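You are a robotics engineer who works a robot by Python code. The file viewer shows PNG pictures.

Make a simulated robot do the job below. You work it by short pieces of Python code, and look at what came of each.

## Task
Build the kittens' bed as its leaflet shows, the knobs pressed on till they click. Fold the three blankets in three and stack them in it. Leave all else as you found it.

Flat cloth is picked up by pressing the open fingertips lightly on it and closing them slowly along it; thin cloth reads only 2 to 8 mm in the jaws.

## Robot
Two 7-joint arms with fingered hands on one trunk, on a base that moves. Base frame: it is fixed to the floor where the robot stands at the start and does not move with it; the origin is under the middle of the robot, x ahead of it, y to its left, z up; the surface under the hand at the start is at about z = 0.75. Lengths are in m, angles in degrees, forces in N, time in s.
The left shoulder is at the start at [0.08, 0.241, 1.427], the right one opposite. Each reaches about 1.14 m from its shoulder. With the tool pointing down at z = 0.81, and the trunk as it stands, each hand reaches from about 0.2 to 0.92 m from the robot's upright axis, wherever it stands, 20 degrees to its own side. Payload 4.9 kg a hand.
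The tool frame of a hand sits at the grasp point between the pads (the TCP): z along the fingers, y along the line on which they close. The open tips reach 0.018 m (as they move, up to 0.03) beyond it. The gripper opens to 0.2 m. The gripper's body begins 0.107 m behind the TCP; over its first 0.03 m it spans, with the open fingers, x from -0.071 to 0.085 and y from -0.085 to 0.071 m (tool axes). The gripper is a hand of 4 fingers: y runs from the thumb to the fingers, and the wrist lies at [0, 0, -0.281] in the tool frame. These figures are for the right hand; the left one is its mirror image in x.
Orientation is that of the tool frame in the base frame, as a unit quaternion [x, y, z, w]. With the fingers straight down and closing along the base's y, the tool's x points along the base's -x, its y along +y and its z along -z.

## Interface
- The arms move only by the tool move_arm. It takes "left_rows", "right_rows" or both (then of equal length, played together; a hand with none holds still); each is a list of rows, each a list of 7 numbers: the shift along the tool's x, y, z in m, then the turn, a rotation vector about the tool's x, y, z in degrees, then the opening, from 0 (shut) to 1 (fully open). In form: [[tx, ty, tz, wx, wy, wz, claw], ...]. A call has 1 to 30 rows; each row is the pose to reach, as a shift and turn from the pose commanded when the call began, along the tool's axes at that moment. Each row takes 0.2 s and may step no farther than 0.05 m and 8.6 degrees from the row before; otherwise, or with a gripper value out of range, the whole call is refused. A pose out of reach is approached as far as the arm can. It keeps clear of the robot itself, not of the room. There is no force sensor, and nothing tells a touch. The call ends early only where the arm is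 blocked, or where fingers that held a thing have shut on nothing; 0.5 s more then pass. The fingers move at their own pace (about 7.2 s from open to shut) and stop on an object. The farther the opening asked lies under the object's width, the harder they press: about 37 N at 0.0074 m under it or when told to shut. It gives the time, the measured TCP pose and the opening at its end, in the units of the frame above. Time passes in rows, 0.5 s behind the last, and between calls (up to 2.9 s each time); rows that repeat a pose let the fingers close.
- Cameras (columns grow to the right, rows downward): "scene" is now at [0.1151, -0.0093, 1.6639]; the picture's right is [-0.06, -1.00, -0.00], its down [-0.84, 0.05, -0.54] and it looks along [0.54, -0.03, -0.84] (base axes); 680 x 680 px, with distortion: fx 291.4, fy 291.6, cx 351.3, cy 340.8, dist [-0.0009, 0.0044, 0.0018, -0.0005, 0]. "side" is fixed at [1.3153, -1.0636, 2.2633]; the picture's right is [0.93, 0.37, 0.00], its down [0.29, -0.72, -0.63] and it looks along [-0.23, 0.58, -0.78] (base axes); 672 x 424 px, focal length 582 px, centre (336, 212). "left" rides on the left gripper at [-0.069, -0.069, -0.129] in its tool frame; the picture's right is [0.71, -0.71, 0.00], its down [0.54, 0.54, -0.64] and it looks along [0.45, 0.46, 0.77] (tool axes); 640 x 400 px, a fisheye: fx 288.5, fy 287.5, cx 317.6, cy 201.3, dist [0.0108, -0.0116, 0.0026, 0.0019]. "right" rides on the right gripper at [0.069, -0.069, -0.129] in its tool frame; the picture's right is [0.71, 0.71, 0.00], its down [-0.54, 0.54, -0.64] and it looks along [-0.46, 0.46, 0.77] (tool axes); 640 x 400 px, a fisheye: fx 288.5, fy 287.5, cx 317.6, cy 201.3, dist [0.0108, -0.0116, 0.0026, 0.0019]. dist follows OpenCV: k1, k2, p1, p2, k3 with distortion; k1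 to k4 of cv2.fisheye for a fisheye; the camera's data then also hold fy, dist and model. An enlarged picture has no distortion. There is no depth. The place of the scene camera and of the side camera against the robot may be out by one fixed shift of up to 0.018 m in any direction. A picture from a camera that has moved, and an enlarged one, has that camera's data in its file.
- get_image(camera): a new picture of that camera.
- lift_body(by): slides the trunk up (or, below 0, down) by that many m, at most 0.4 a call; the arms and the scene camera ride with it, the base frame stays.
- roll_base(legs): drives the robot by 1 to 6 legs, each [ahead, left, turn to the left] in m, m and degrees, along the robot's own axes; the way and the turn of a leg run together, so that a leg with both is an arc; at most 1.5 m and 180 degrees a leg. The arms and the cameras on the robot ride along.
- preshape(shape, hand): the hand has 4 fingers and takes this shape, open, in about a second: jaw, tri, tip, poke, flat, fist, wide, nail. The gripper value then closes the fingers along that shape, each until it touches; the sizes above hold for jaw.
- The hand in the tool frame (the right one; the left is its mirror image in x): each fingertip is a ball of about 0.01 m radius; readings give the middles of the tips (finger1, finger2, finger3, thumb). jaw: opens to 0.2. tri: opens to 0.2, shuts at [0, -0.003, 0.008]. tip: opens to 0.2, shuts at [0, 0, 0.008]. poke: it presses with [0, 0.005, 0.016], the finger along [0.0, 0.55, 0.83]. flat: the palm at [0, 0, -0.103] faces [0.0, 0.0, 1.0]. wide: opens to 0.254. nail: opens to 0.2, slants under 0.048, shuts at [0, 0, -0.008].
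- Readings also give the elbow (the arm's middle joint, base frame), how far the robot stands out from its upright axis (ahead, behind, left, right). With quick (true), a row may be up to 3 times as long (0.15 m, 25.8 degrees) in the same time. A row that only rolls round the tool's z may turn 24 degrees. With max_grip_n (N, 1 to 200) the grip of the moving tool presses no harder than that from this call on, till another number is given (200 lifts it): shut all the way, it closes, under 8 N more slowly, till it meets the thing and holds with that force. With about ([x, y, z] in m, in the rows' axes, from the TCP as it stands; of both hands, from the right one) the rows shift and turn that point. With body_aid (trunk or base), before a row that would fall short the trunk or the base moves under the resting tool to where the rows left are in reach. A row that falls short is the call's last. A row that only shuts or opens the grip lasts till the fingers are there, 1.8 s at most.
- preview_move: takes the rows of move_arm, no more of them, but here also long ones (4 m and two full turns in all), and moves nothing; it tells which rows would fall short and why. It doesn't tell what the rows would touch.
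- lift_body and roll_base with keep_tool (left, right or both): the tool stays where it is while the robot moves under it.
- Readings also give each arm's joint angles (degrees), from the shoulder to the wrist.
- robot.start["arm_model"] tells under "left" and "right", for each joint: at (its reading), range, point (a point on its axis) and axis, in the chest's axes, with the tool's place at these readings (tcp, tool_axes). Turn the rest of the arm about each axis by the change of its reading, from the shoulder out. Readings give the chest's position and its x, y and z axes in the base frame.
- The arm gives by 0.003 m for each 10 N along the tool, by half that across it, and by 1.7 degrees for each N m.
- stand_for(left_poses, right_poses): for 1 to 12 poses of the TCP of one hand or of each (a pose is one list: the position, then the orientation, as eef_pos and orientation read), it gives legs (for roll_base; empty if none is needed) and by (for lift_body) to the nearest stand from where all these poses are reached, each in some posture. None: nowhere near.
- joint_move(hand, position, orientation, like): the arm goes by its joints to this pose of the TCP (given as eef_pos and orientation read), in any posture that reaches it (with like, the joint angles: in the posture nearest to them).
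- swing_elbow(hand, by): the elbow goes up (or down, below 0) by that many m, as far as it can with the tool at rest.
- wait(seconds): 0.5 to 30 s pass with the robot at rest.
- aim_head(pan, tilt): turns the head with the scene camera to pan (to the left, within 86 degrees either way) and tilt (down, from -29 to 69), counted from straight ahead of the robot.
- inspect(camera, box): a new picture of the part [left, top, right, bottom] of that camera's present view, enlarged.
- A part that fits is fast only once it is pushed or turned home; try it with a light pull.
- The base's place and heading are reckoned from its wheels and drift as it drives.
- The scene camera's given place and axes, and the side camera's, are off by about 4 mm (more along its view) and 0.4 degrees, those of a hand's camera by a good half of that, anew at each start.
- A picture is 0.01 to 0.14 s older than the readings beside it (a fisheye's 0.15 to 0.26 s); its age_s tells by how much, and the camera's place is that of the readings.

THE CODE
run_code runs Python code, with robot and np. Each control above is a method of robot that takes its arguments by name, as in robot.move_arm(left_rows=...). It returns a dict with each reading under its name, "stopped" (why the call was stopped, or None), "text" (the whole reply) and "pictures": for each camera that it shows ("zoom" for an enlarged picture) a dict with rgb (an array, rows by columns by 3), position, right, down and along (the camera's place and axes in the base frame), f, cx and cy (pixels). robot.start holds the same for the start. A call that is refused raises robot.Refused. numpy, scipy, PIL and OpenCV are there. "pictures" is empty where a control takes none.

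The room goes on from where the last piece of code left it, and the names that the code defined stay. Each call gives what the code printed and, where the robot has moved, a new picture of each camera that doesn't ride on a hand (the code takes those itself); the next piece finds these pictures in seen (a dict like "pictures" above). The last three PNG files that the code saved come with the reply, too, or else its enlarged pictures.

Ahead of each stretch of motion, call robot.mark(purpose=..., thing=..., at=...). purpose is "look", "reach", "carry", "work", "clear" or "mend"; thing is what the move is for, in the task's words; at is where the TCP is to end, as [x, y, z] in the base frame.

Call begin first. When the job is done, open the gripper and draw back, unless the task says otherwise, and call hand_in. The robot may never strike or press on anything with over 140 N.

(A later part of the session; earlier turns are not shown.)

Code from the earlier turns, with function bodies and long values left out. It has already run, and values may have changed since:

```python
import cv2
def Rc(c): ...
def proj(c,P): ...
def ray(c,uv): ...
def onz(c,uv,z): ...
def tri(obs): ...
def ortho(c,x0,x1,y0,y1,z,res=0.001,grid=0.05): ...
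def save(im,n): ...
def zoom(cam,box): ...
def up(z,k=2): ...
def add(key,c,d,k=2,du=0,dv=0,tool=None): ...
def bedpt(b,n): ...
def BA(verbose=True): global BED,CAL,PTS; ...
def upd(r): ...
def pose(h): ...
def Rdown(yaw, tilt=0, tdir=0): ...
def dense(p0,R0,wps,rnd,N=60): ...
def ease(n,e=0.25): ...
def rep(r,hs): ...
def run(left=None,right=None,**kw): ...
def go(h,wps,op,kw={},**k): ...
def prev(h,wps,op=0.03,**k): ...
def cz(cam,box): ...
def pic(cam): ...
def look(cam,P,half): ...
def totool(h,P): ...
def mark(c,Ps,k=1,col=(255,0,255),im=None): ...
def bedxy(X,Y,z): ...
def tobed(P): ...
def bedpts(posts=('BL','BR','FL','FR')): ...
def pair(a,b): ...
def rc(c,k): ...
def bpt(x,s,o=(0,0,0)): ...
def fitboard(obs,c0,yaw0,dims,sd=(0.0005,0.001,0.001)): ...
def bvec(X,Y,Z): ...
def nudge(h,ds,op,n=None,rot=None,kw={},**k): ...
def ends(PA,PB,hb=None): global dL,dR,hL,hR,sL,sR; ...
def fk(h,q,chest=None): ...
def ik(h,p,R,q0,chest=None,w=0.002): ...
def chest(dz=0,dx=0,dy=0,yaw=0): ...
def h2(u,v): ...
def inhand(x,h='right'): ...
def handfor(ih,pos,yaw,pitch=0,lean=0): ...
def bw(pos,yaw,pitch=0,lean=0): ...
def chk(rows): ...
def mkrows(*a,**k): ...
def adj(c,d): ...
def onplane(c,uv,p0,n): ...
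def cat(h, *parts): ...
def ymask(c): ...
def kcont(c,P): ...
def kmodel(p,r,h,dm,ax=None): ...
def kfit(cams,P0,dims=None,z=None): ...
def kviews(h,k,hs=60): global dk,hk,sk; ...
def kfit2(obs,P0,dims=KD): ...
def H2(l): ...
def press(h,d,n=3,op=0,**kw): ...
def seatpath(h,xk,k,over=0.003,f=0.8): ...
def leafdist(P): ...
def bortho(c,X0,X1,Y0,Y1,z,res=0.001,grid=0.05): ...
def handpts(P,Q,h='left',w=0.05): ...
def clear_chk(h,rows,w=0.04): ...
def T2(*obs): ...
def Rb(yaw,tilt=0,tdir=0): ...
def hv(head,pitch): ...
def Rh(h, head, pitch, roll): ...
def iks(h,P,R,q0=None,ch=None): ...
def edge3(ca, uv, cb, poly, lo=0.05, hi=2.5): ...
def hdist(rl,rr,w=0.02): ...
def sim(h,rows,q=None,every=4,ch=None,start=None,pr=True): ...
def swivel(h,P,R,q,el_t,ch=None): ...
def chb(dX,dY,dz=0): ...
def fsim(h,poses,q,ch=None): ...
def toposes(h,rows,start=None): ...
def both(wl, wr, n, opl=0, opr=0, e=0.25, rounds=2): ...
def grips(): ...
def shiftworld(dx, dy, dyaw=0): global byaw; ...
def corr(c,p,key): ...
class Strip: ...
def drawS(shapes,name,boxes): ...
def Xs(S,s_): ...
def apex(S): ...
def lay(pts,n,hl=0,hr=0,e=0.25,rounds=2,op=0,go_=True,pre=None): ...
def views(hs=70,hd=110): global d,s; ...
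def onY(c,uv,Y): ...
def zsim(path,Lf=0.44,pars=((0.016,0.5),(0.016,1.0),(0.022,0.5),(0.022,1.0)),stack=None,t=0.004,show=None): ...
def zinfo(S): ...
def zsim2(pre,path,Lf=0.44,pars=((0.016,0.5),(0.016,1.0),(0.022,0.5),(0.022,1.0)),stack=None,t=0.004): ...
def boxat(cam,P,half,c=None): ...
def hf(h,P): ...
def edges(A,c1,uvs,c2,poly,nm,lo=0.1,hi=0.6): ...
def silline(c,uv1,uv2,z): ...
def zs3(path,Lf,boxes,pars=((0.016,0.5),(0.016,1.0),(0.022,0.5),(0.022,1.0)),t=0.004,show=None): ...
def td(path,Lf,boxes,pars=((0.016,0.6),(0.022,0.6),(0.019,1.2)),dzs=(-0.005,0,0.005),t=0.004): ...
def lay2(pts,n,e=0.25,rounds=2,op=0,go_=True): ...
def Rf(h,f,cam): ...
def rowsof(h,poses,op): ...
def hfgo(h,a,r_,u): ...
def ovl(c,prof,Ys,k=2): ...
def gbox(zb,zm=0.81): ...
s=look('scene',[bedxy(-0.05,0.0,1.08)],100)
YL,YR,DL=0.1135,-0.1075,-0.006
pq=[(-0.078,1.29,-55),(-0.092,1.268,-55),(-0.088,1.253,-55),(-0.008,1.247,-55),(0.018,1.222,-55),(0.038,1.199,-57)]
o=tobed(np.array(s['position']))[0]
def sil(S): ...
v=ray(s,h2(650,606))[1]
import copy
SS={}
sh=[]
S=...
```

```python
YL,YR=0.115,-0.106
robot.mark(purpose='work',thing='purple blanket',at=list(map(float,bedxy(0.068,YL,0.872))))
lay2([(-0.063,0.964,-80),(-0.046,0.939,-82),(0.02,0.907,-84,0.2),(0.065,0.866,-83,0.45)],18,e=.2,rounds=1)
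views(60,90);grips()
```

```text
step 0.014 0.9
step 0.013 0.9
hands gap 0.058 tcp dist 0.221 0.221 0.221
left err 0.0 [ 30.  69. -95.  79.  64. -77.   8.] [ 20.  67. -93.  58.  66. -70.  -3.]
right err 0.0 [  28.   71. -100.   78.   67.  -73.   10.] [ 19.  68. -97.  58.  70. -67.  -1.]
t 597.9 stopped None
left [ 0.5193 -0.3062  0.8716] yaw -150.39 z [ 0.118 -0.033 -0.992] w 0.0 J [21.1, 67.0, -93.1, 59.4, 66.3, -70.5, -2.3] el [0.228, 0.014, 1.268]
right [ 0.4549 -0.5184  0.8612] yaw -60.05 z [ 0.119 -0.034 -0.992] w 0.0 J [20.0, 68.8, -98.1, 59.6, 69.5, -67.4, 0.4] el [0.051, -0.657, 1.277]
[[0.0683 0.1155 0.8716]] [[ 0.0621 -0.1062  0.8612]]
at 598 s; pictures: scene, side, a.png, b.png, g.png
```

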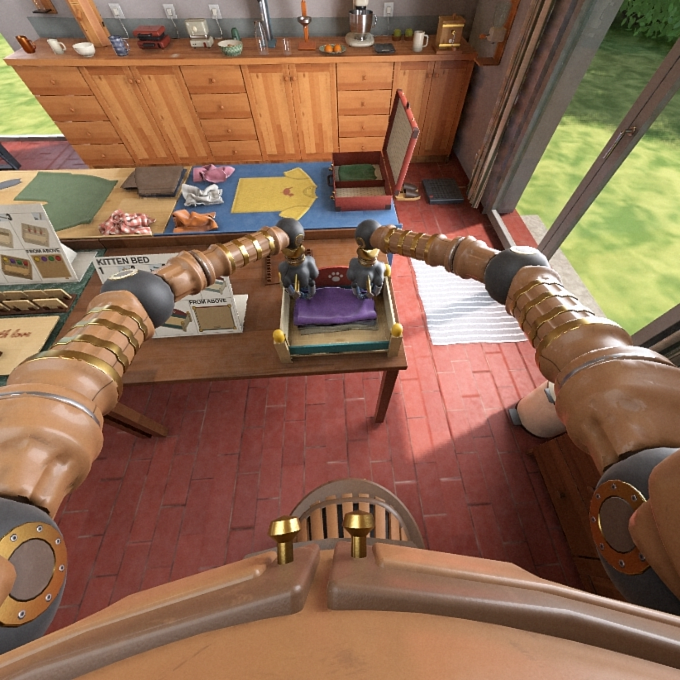

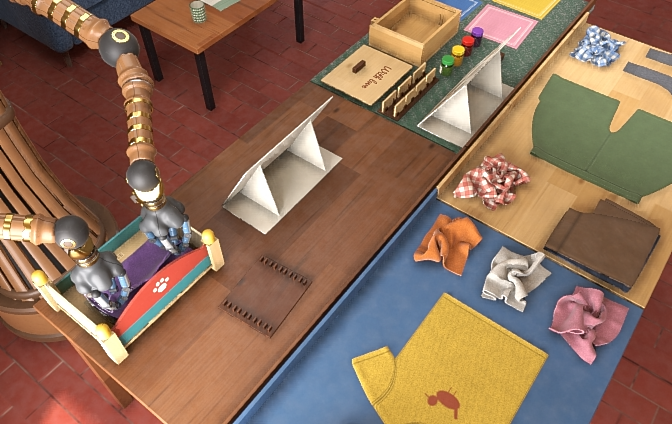

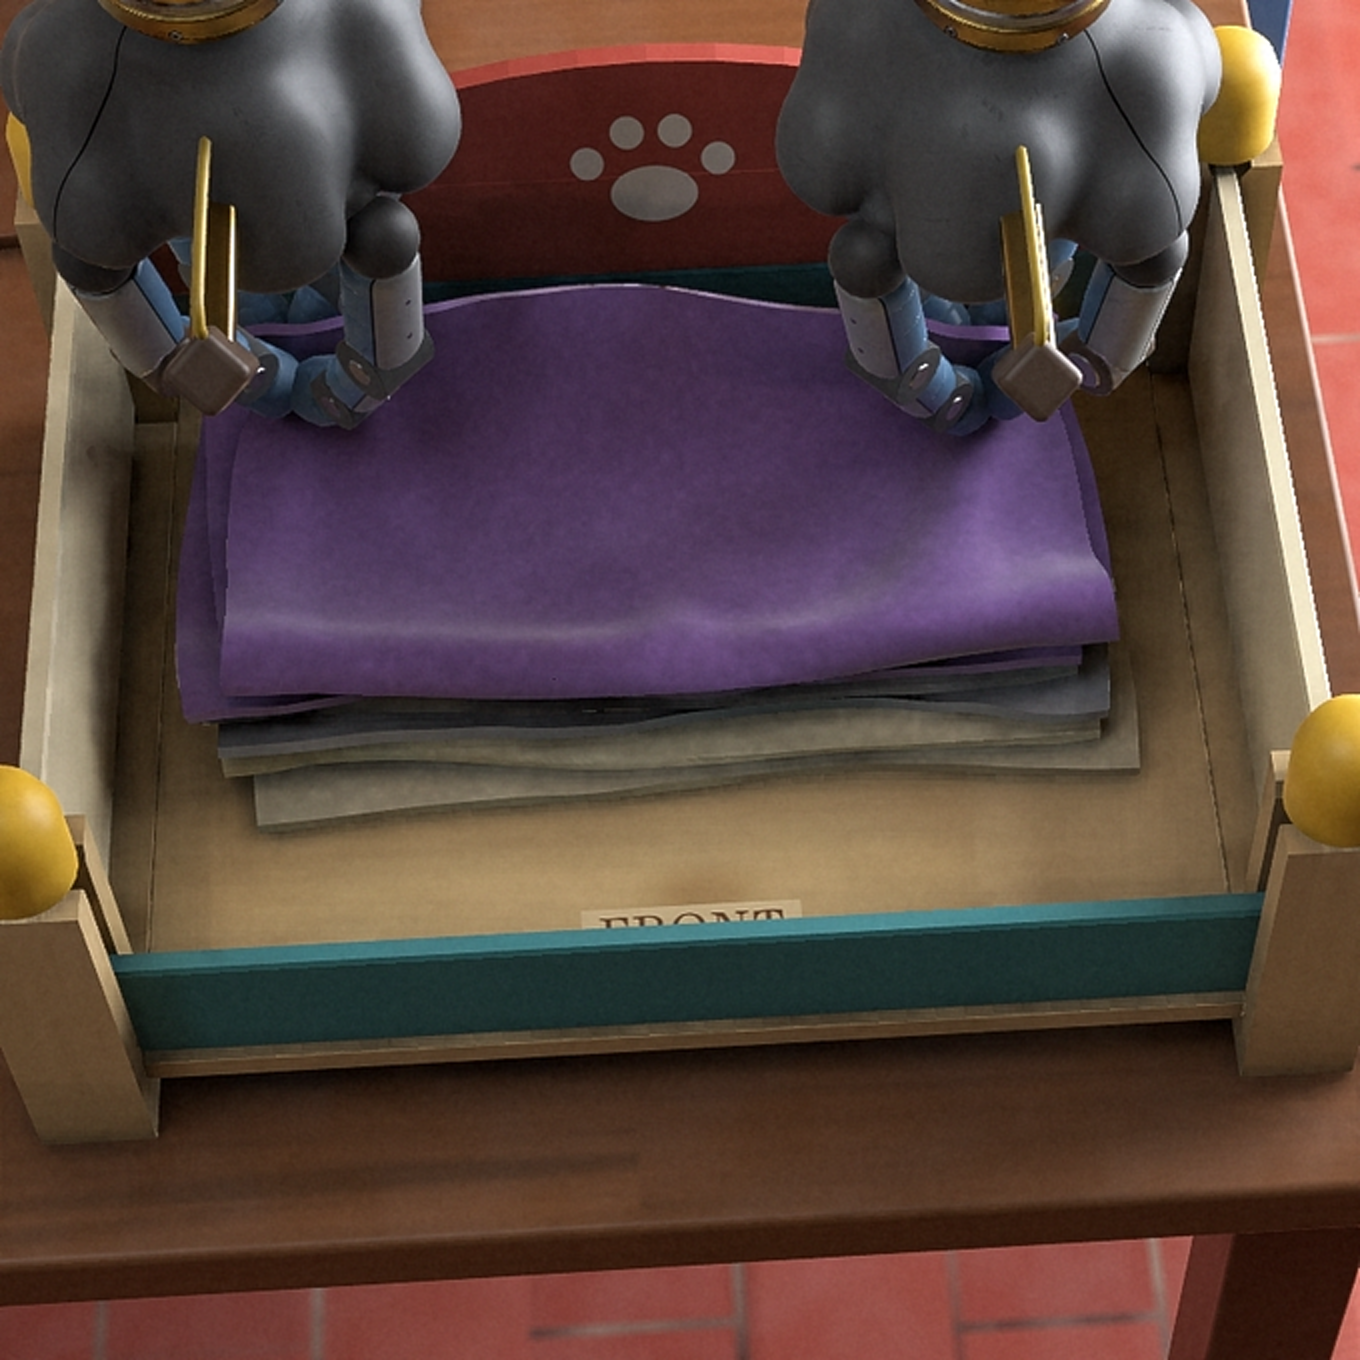

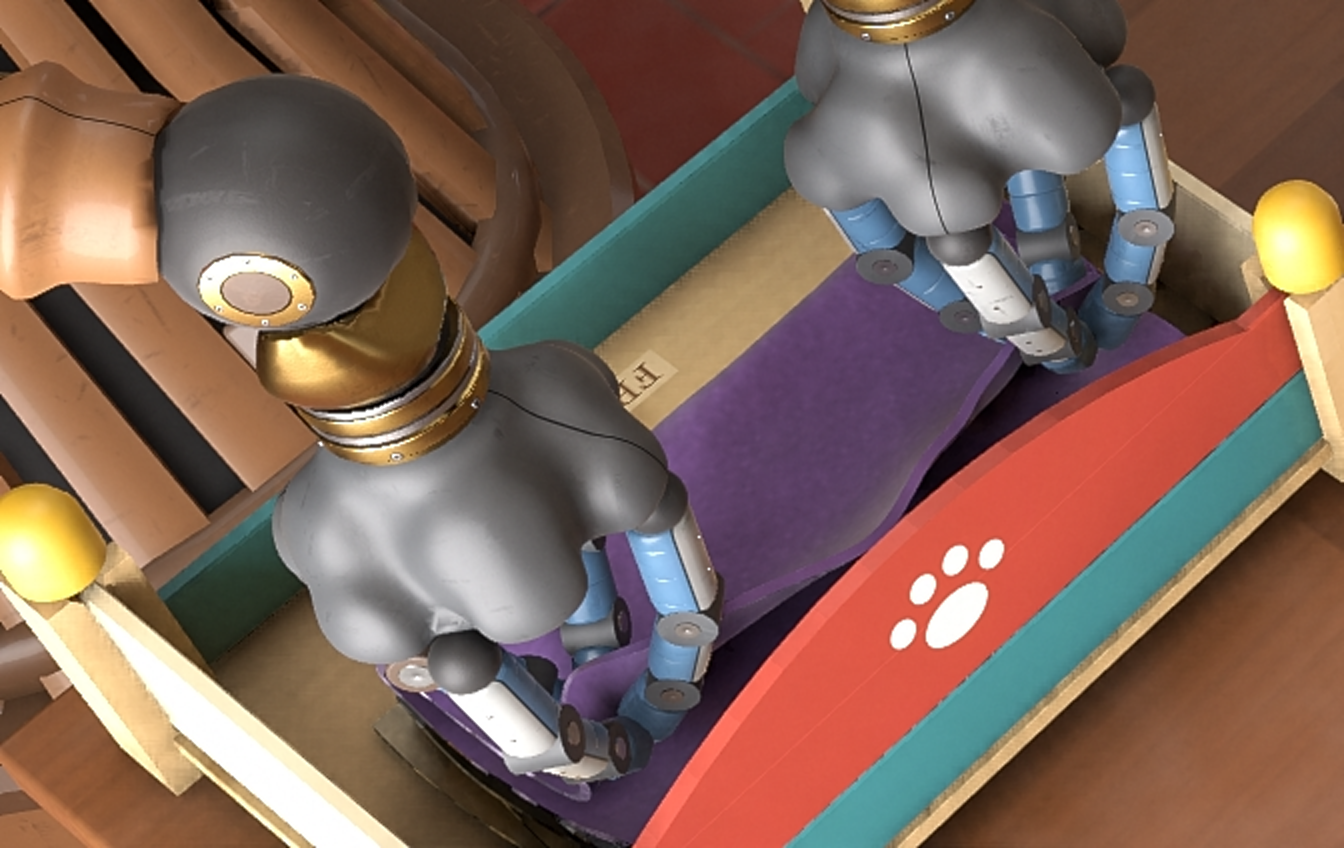

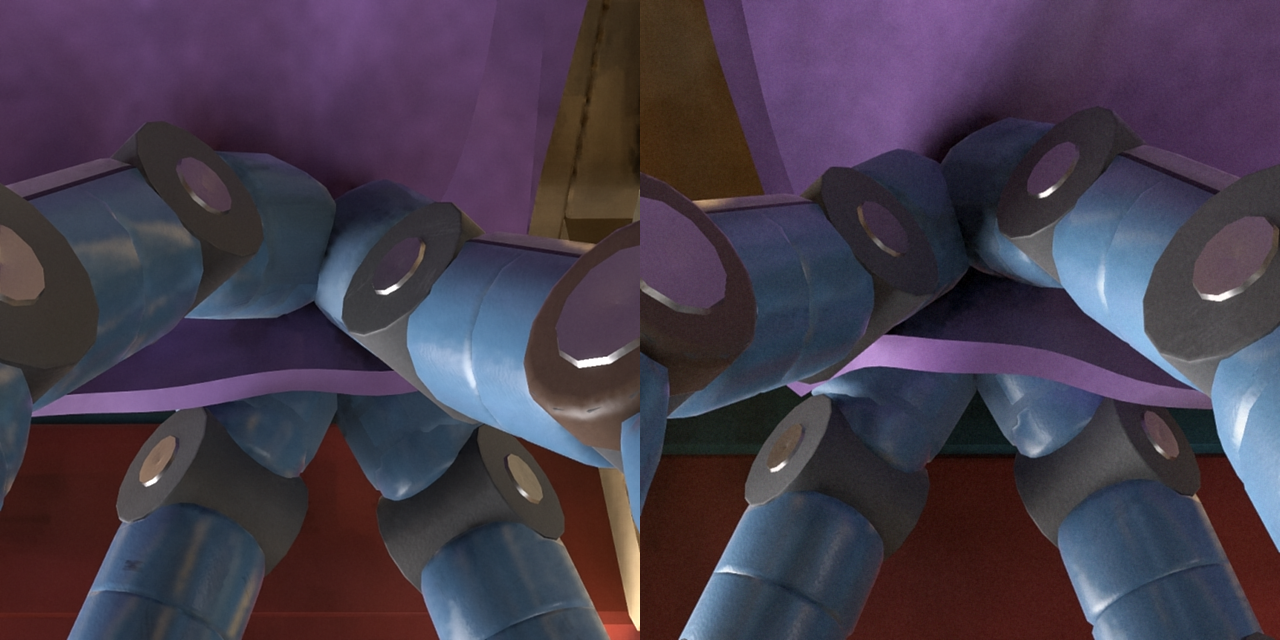

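```python
robot.mark(purpose='clear',thing='purple blanket',at=list(map(float,bedxy(0.04,YL,1.01))))
r=run(left=[[0,0,0,0,0,0,0.14]],right=[[0,0,0,0,0,0,0.14]])
lay2([(0.072,0.882,-83,0.3),(0.067,0.919,-83,0.2),(0.04,1.005,-82)],9,op=0.028)
views(60,90)
```

```text
t 599.5 stopped None
left [ 0.5189 -0.3063  0.8712] yaw -150.38 z [ 0.116 -0.033 -0.993] w 0.0272 J [21.1, 67.0, -93.1, 59.5, 66.3, -70.5, -2.2] el [0.228, 0.015, 1.268]
right [ 0.4555 -0.5185  0.861 ] yaw -60.05 z [ 0.12  -0.033 -0.992] w 0.0294 J [19.9, 68.8, -98.1, 59.4, 69.5, -67.4, 0.3] el [0.052, -0.656, 1.277]
step 0.021 0.2
step 0.021 0.2
hands gap 0.058 tcp dist 0.221 0.222 0.221
left err 0.0 [ 24.  72. -92.  69.  68. -77.   2.] [ 28.  75. -91.  78.  69. -81.   6.]
right err 0.0 [ 23.  74. -96.  68.  71. -73.   3.] [ 27.  77. -95.  77.  72. -77.   8.]
t 602.0 stopped None
left [ 0.4918 -0.299   1.0112] yaw -150.52 z [ 0.13  -0.038 -0.991] w 0.0272 J [28.6, 75.0, -90.5, 79.1, 69.0, -81.6, 6.6] el [0.245, 0.074, 1.328]
right [ 0.434  -0.5118  0.9994] yaw -59.99 z [ 0.134 -0.039 -0.99 ] w 0.0291 J [27.0, 77.1, -94.7, 78.1, 71.4, -77.9, 8.6] el [0.039, -0.713, 1.342]
[[0.0399 0.1152 1.0112]] [[ 0.0402 -0.1054  0.9994]]
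at 602 s; pictures: scene, side, a.png, b.png
```

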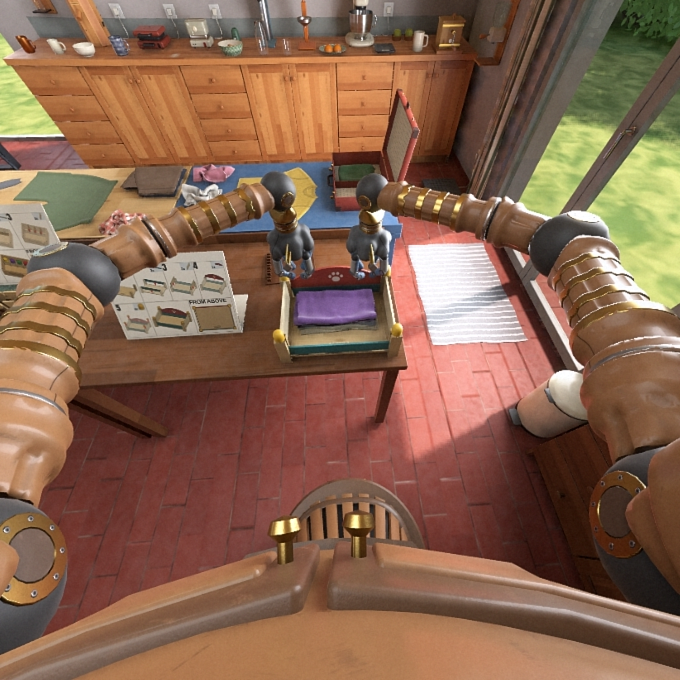

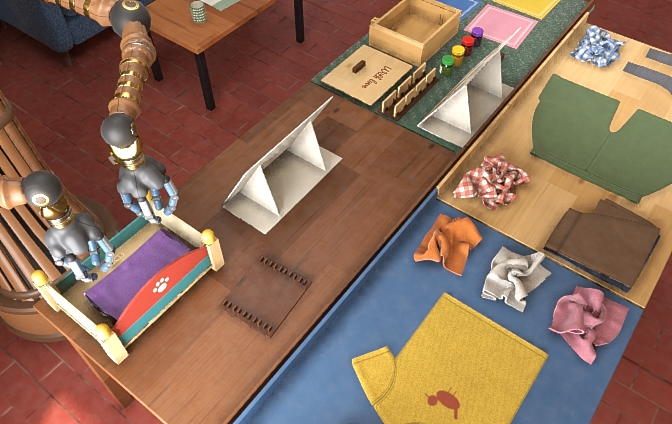

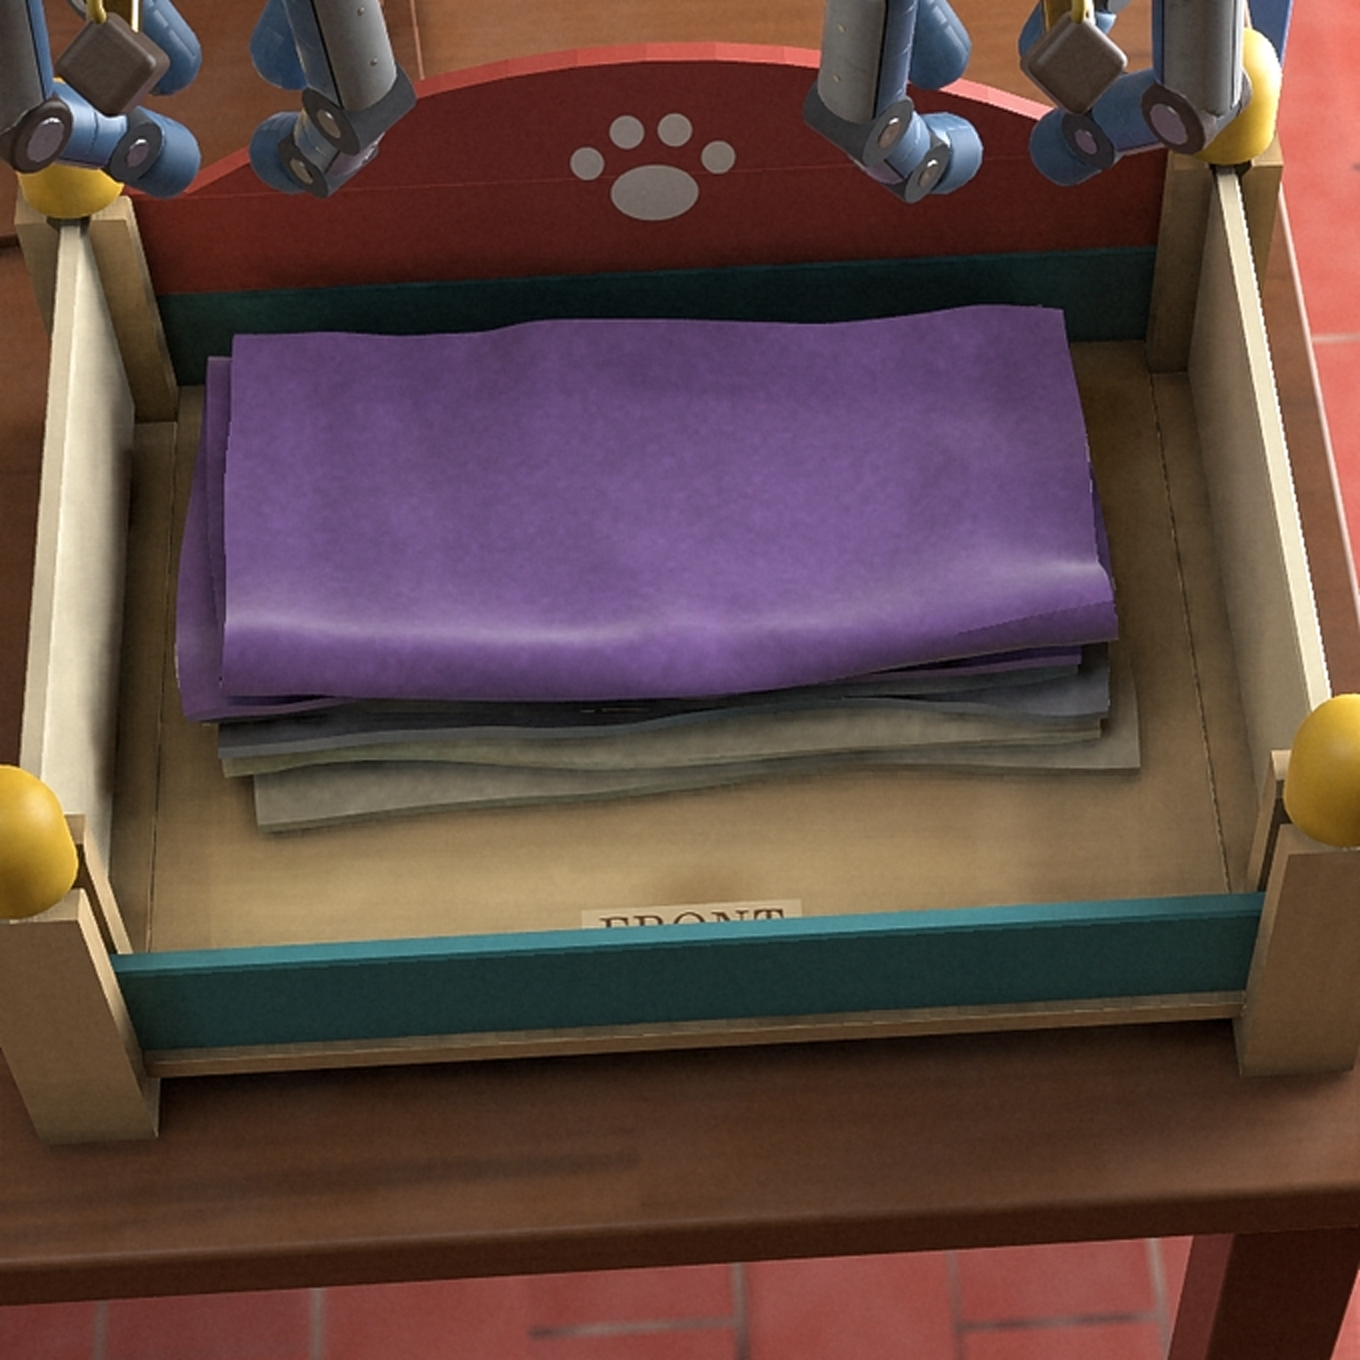

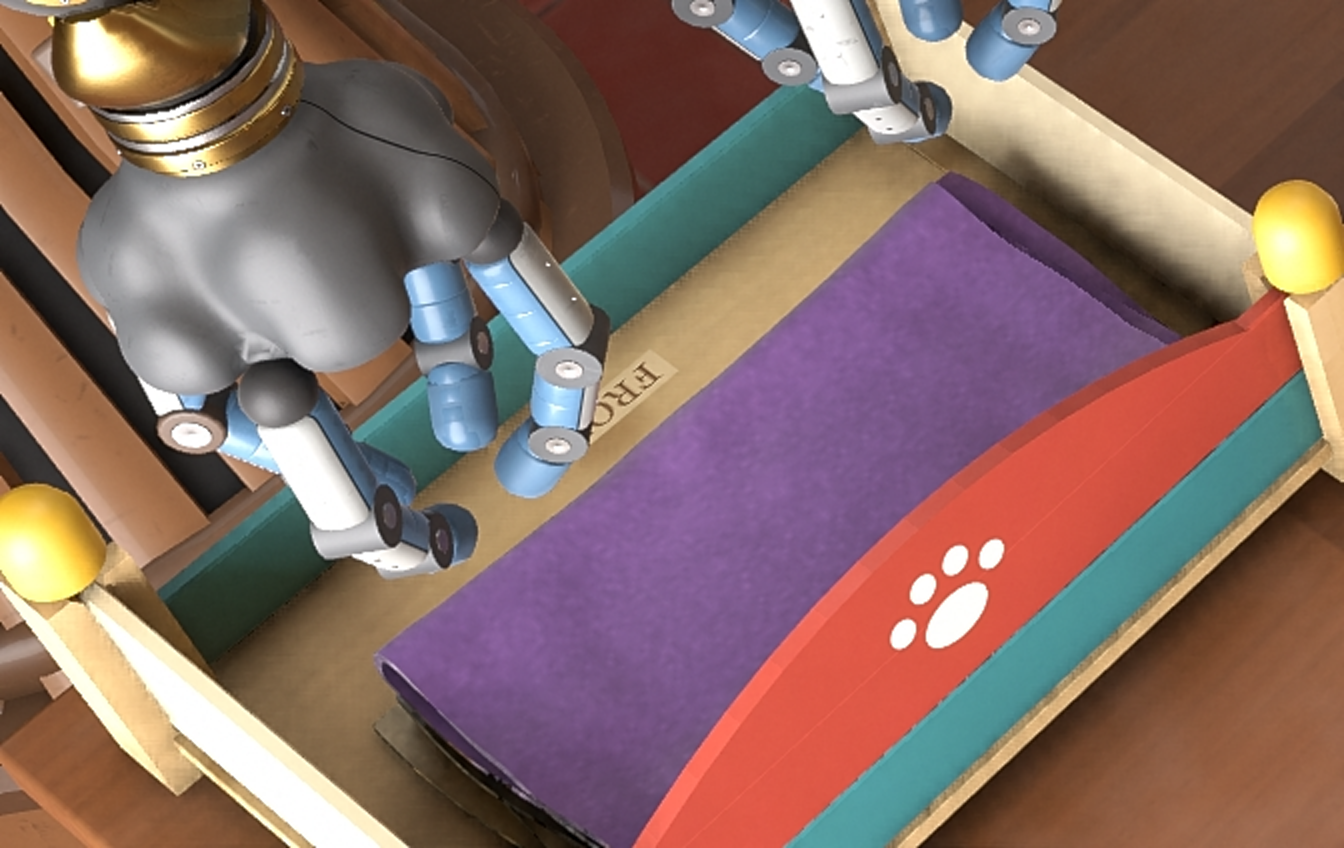

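```python
hl=pic('left');hr=pic('right');save(np.vstack([up(hl,2),up(hr,2)]),'c.png')
wl=[(bedxy(-0.05,0.14,1.09),Rh('left',0,-76,180)),(bedxy(-0.24,0.19,1.14),Rh('left',0,-65,180))]
wr=[(bedxy(-0.05,-0.135,1.085),Rh('right',0,-76,180)),(bedxy(-0.24,-0.19,1.14),Rh('right',0,-65,180))]
rl,rr=both(wl,wr,20,0.2,0.2,e=0.3,rounds=4)
clear_chk('left',rl,0.2);print(robot.preview_move(left_rows=rl,right_rows=rr)['text'][:60])
```

```text
step 0.023 1.3
step 0.024 1.3
hands gap 0.059 tcp dist 0.222 0.38 0.38
left err 0.0 [ 47.  78. -92. 118.  62. -89.  26.] [ 59.  79. -94. 145.  55. -94.  38.]
right err 0.0 [ 47.  82. -95. 118.  64. -84.  28.] [ 59.  84. -97. 145.  56. -89.  41.]
leaf: hand 0.14 forearm 0.4 ik 0.0 [ 59.  77. -93. 145.  54. -96.  37.]
every row is in reach
left fingertips at the last pose, as n
at 602 s; pictures: scene, side, c.png
```

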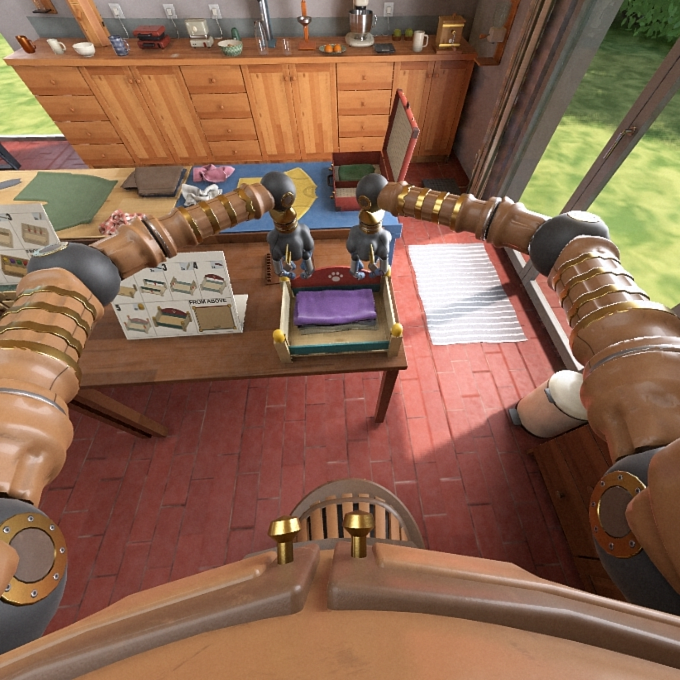

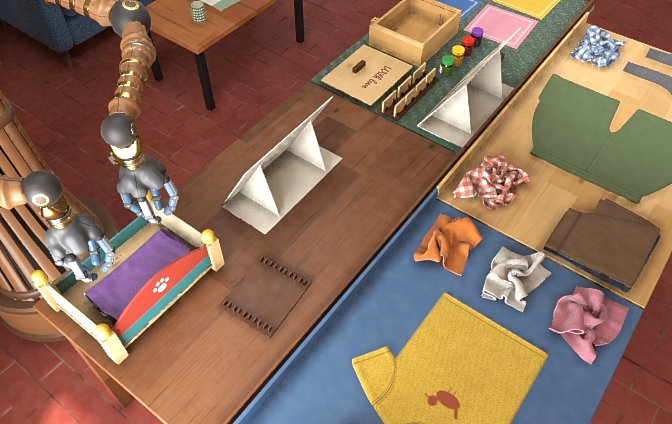

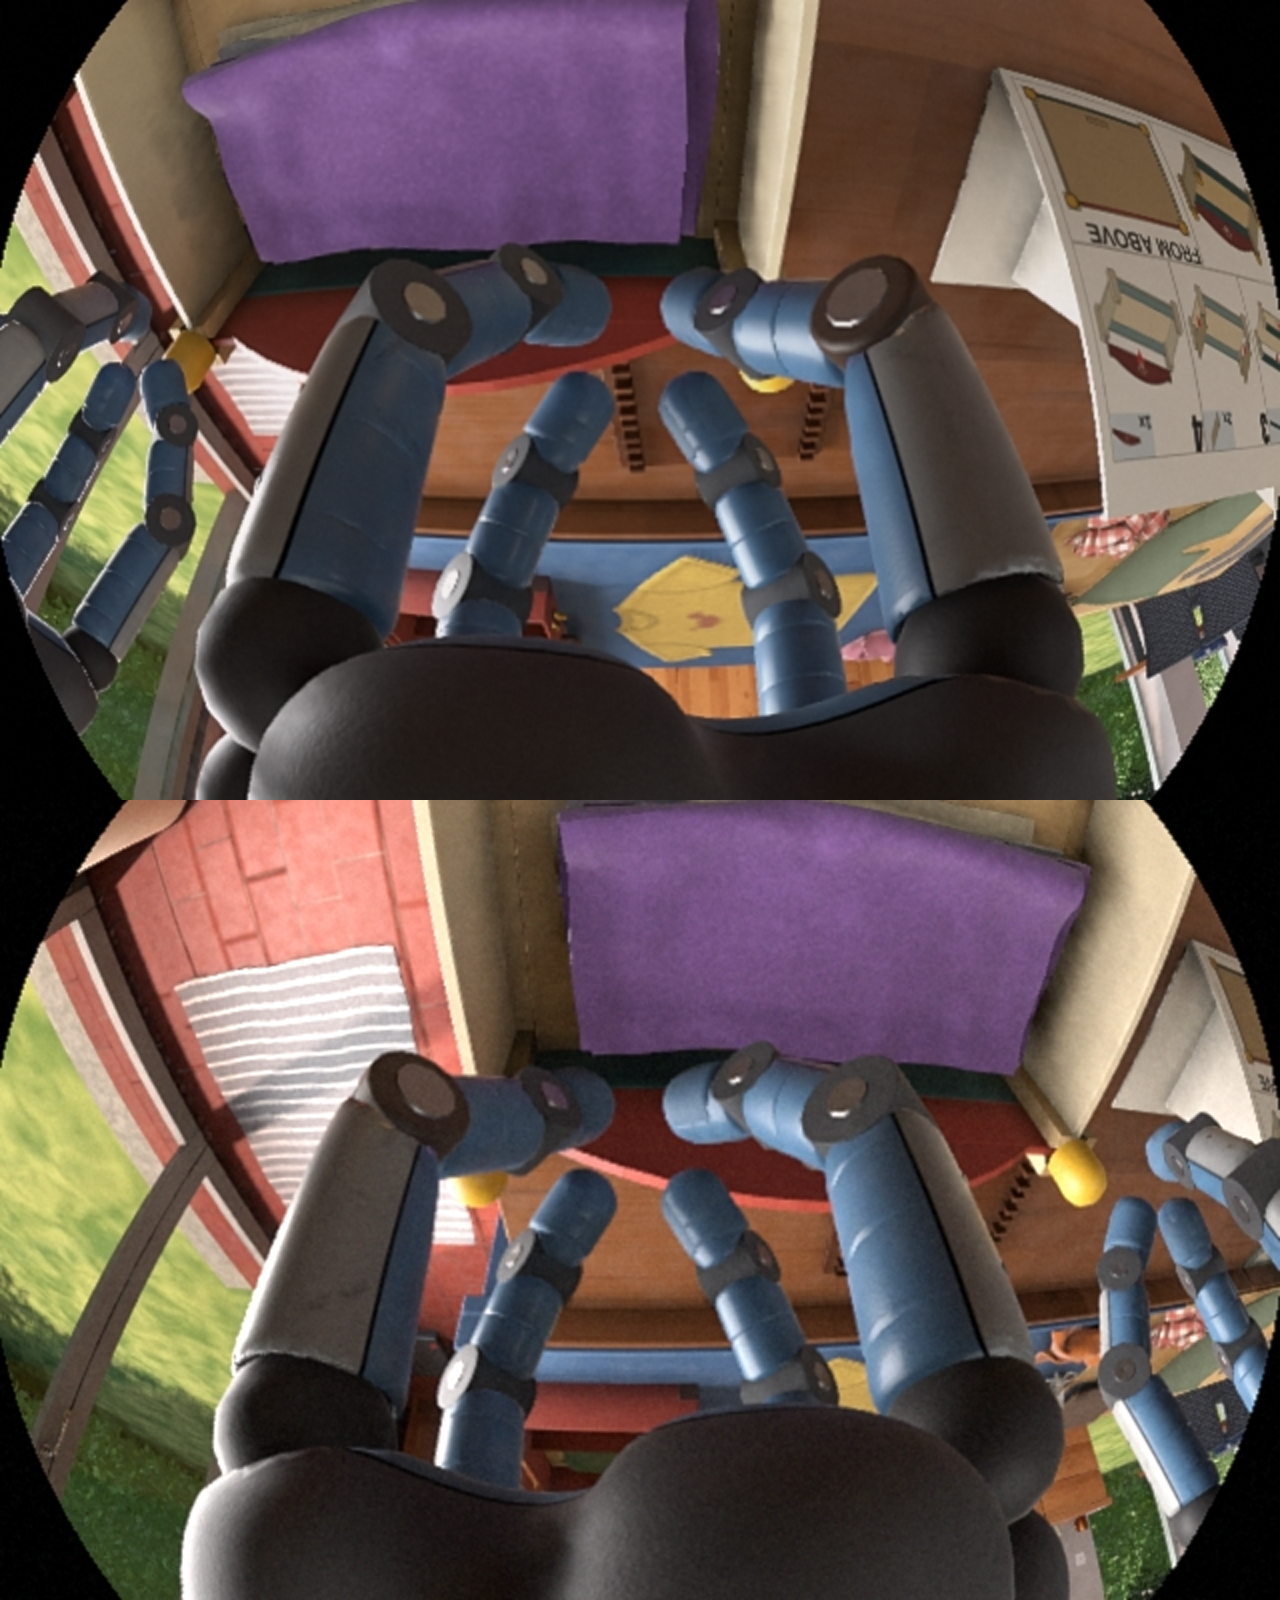

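```python
wl=[(bedxy(-0.04,0.14,1.09),Rh('left',0,-76,180)),(bedxy(-0.19,0.19,1.15),Rh('left',0,-68,180))]
wr=[(bedxy(-0.04,-0.135,1.085),Rh('right',0,-76,180)),(bedxy(-0.19,-0.19,1.15),Rh('right',0,-68,180))]
rl,rr=both(wl,wr,20,0.2,0.2,e=0.3,rounds=4)
robot.mark(purpose='clear',thing="kittens' bed",at=list(map(float,wl[-1][0])))
r=run(left=rl,right=rr)
s=look('scene',[bedxy(0,0.0,0.83)],66); d=look('side',[bedxy(0.0,0,0.83)],125);lf=look('scene',[bedxy(0.08,0.58,0.88)],85)
save(up(s,2),'a.png');save(up(d,2),'b.png');save(up(lf,2),'c.png')
```

```text
step 0.02 1.1
step 0.021 1.0
hands gap 0.059 tcp dist 0.222 0.38 0.38
left err 0.0 [ 45.  79. -90. 113.  64. -88.  23.] [ 56.  80. -90. 136.  61. -92.  32.]
right err 0.0 [ 44.  83. -94. 113.  66. -83.  25.] [ 57.  85. -93. 136.  63. -87.  35.]
t 606.4 stopped None
left [ 0.2888 -0.1664  1.1499] yaw -152.59 z [ 0.365 -0.1   -0.925] w 0.1999 J [56.9, 79.6, -90.4, 136.5, 60.4, -92.6, 32.0] el [0.171, 0.275, 1.365]
right [ 0.1891 -0.5322  1.1504] yaw -58.12 z [ 0.363 -0.095 -0.927] w 0.1985 J [56.2, 85.7, -93.2, 136.3, 62.8, -87.0, 35.8] el [-0.13, -0.861, 1.41]
at 606 s; pictures: scene, side, a.png, b.png, c.png
```

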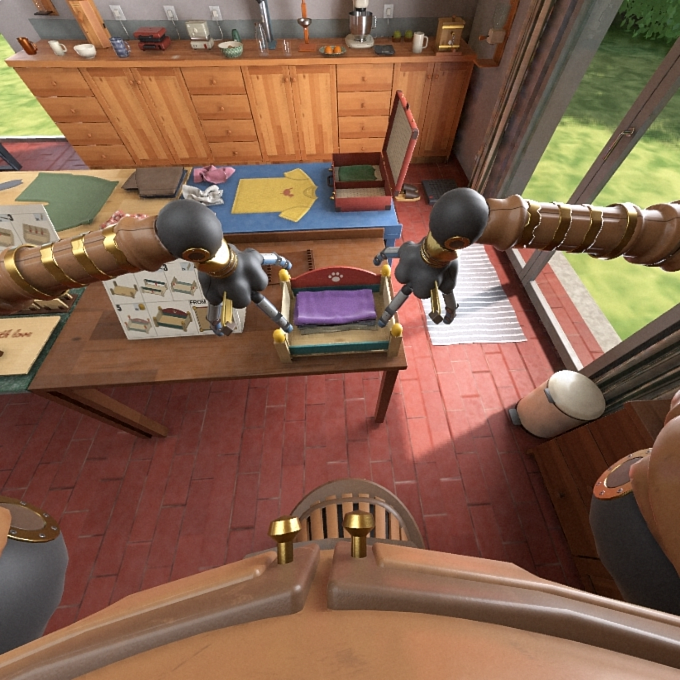

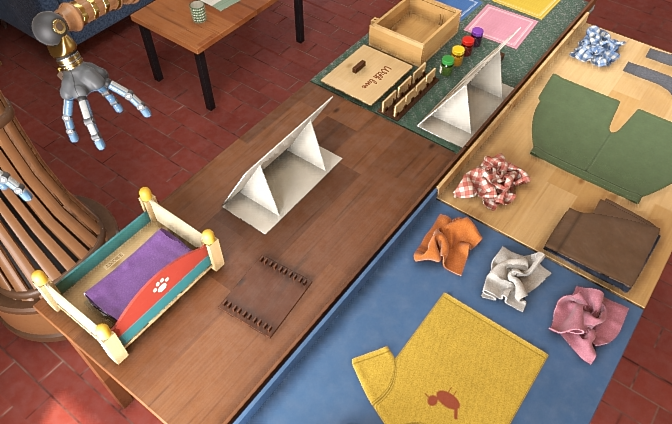

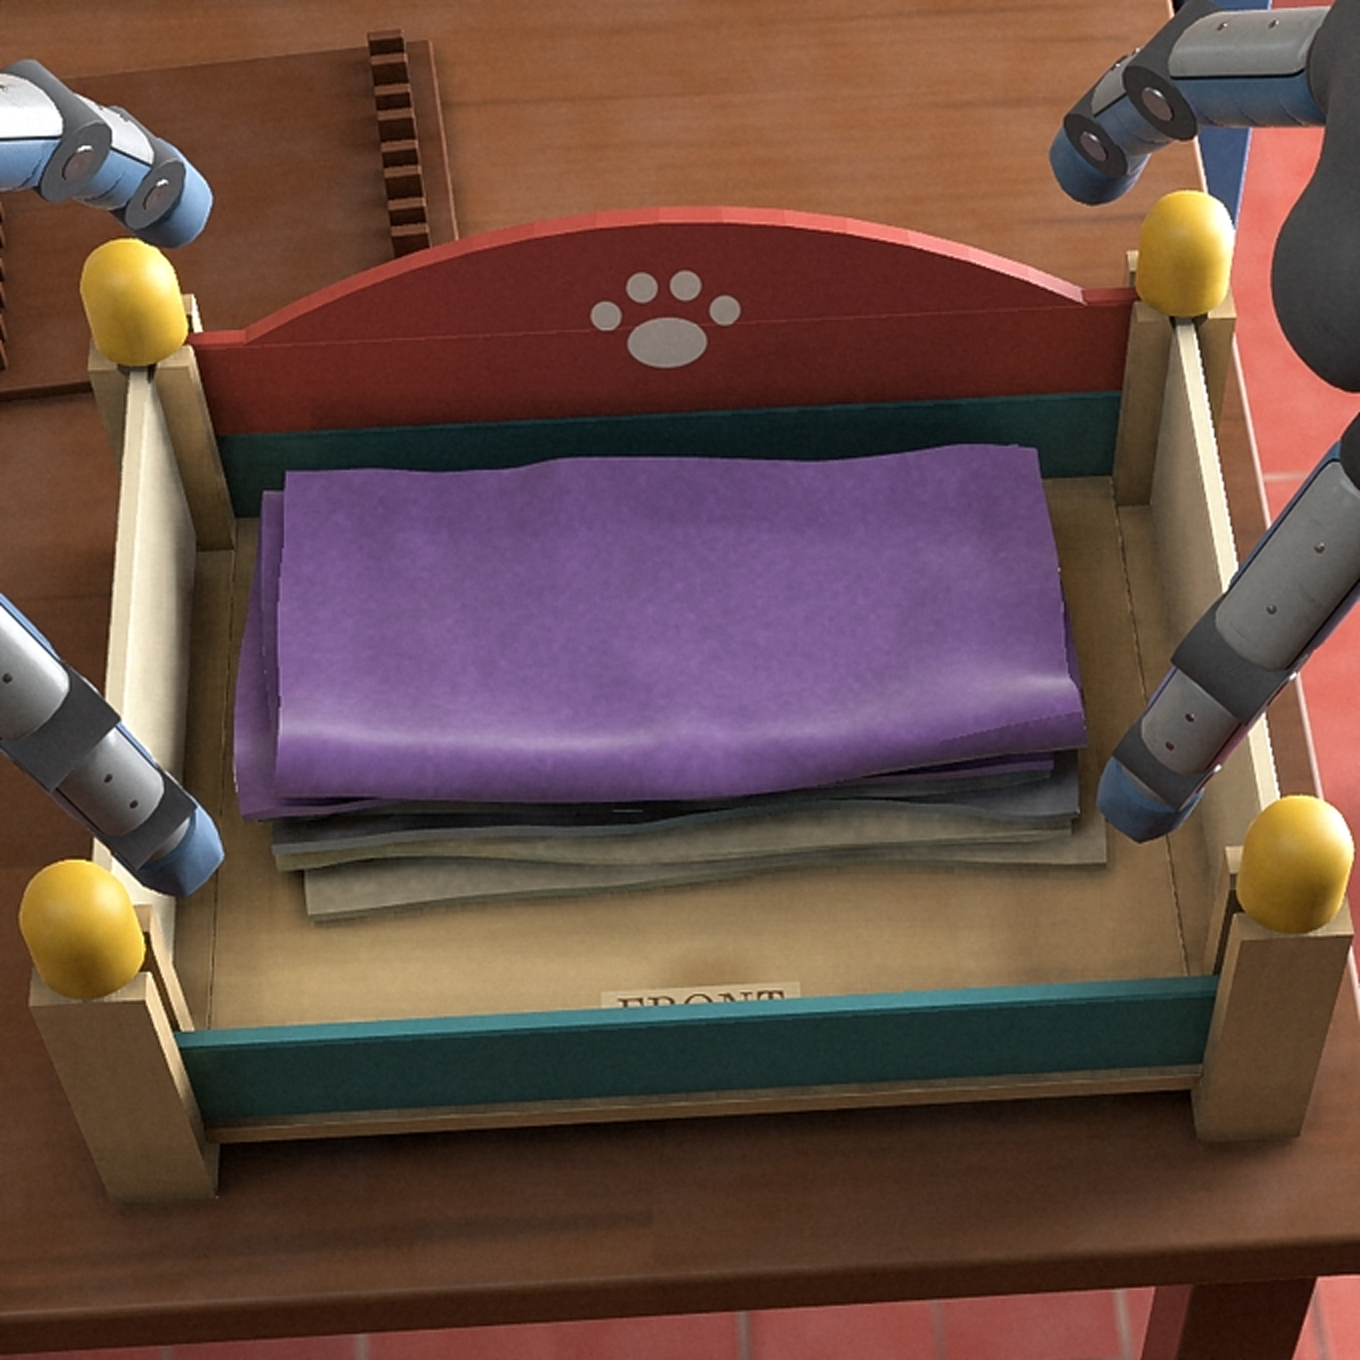

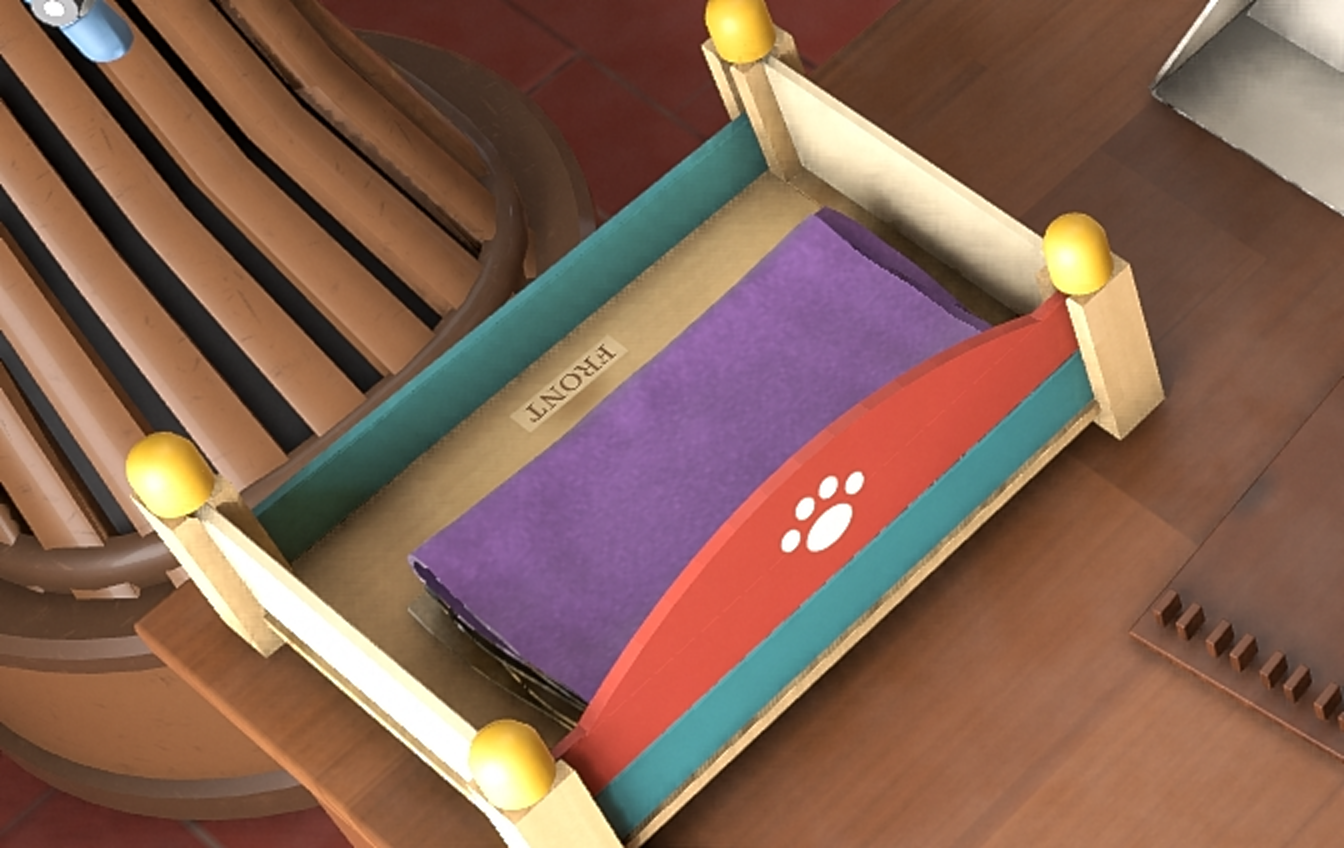

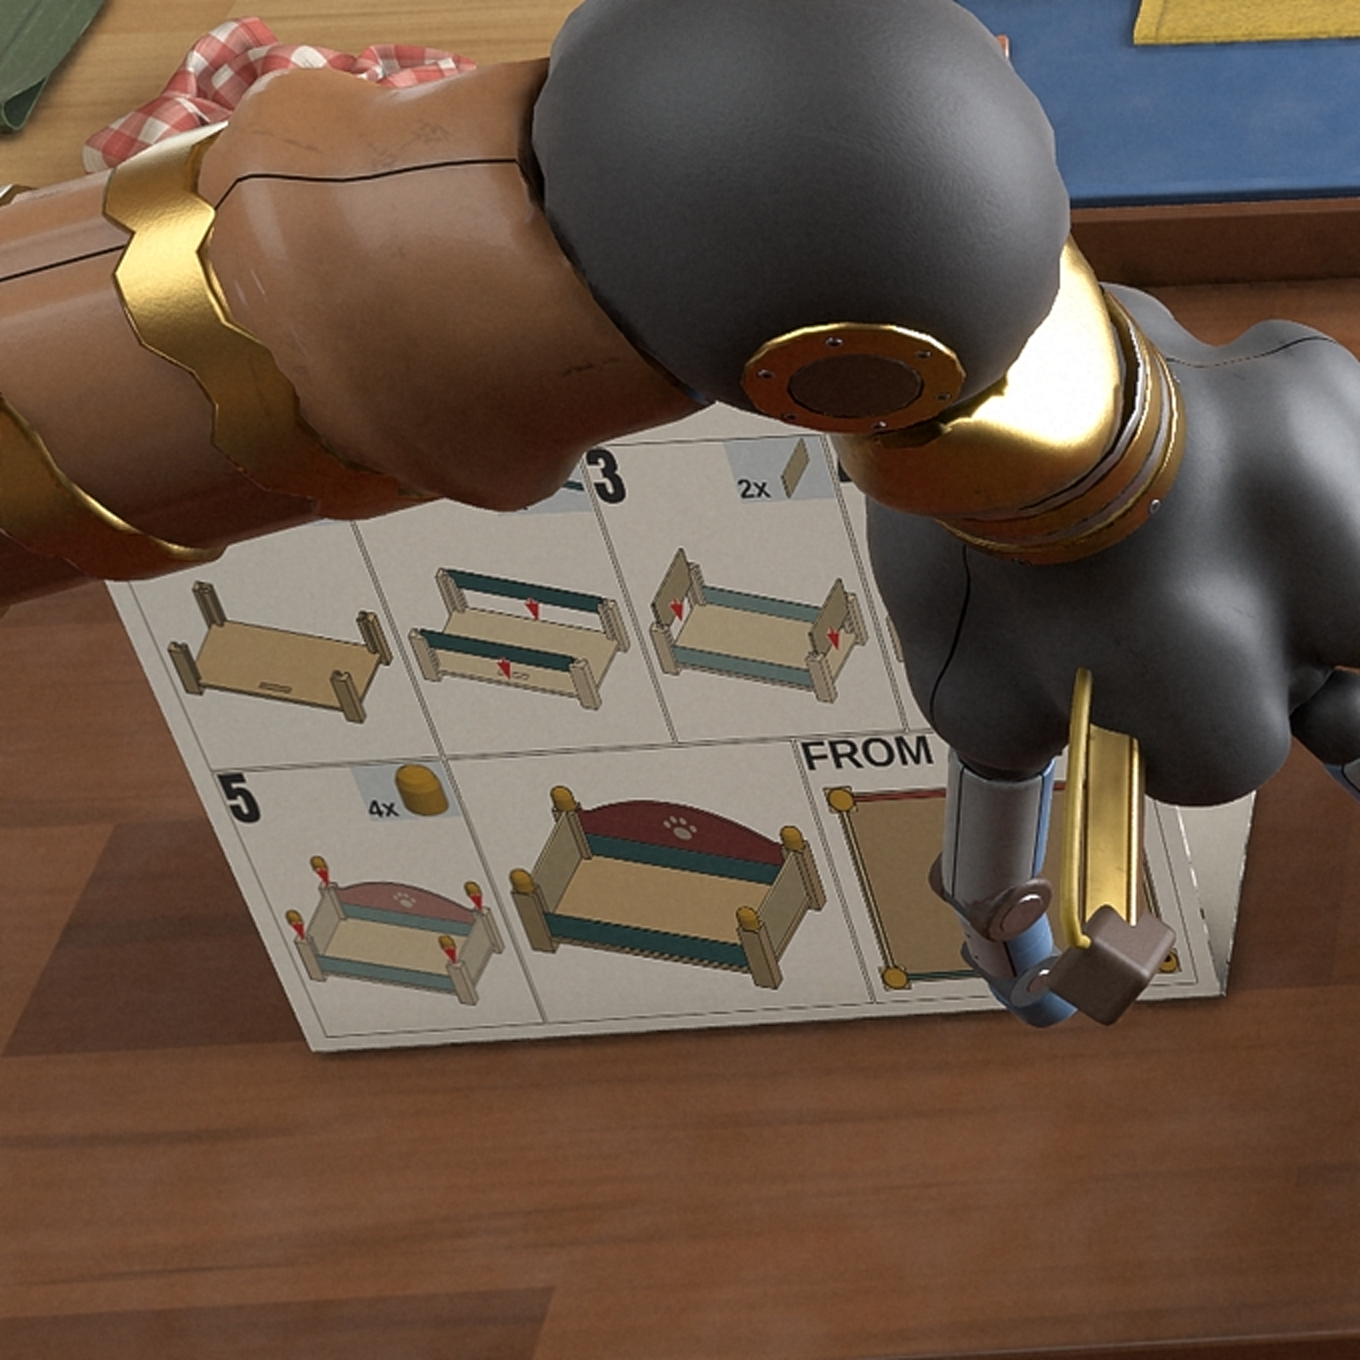

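```python
a0=robot.start['pictures']['side']['rgb'];a1=robot.get_image(camera='side')['pictures']['side']['rgb']
save(np.vstack([cv2.resize(x,None,fx=2,fy=2,interpolation=cv2.INTER_CUBIC) for x in(a0,a1)]),'a.png')
```

```text
at 606 s; pictures: a.png
```

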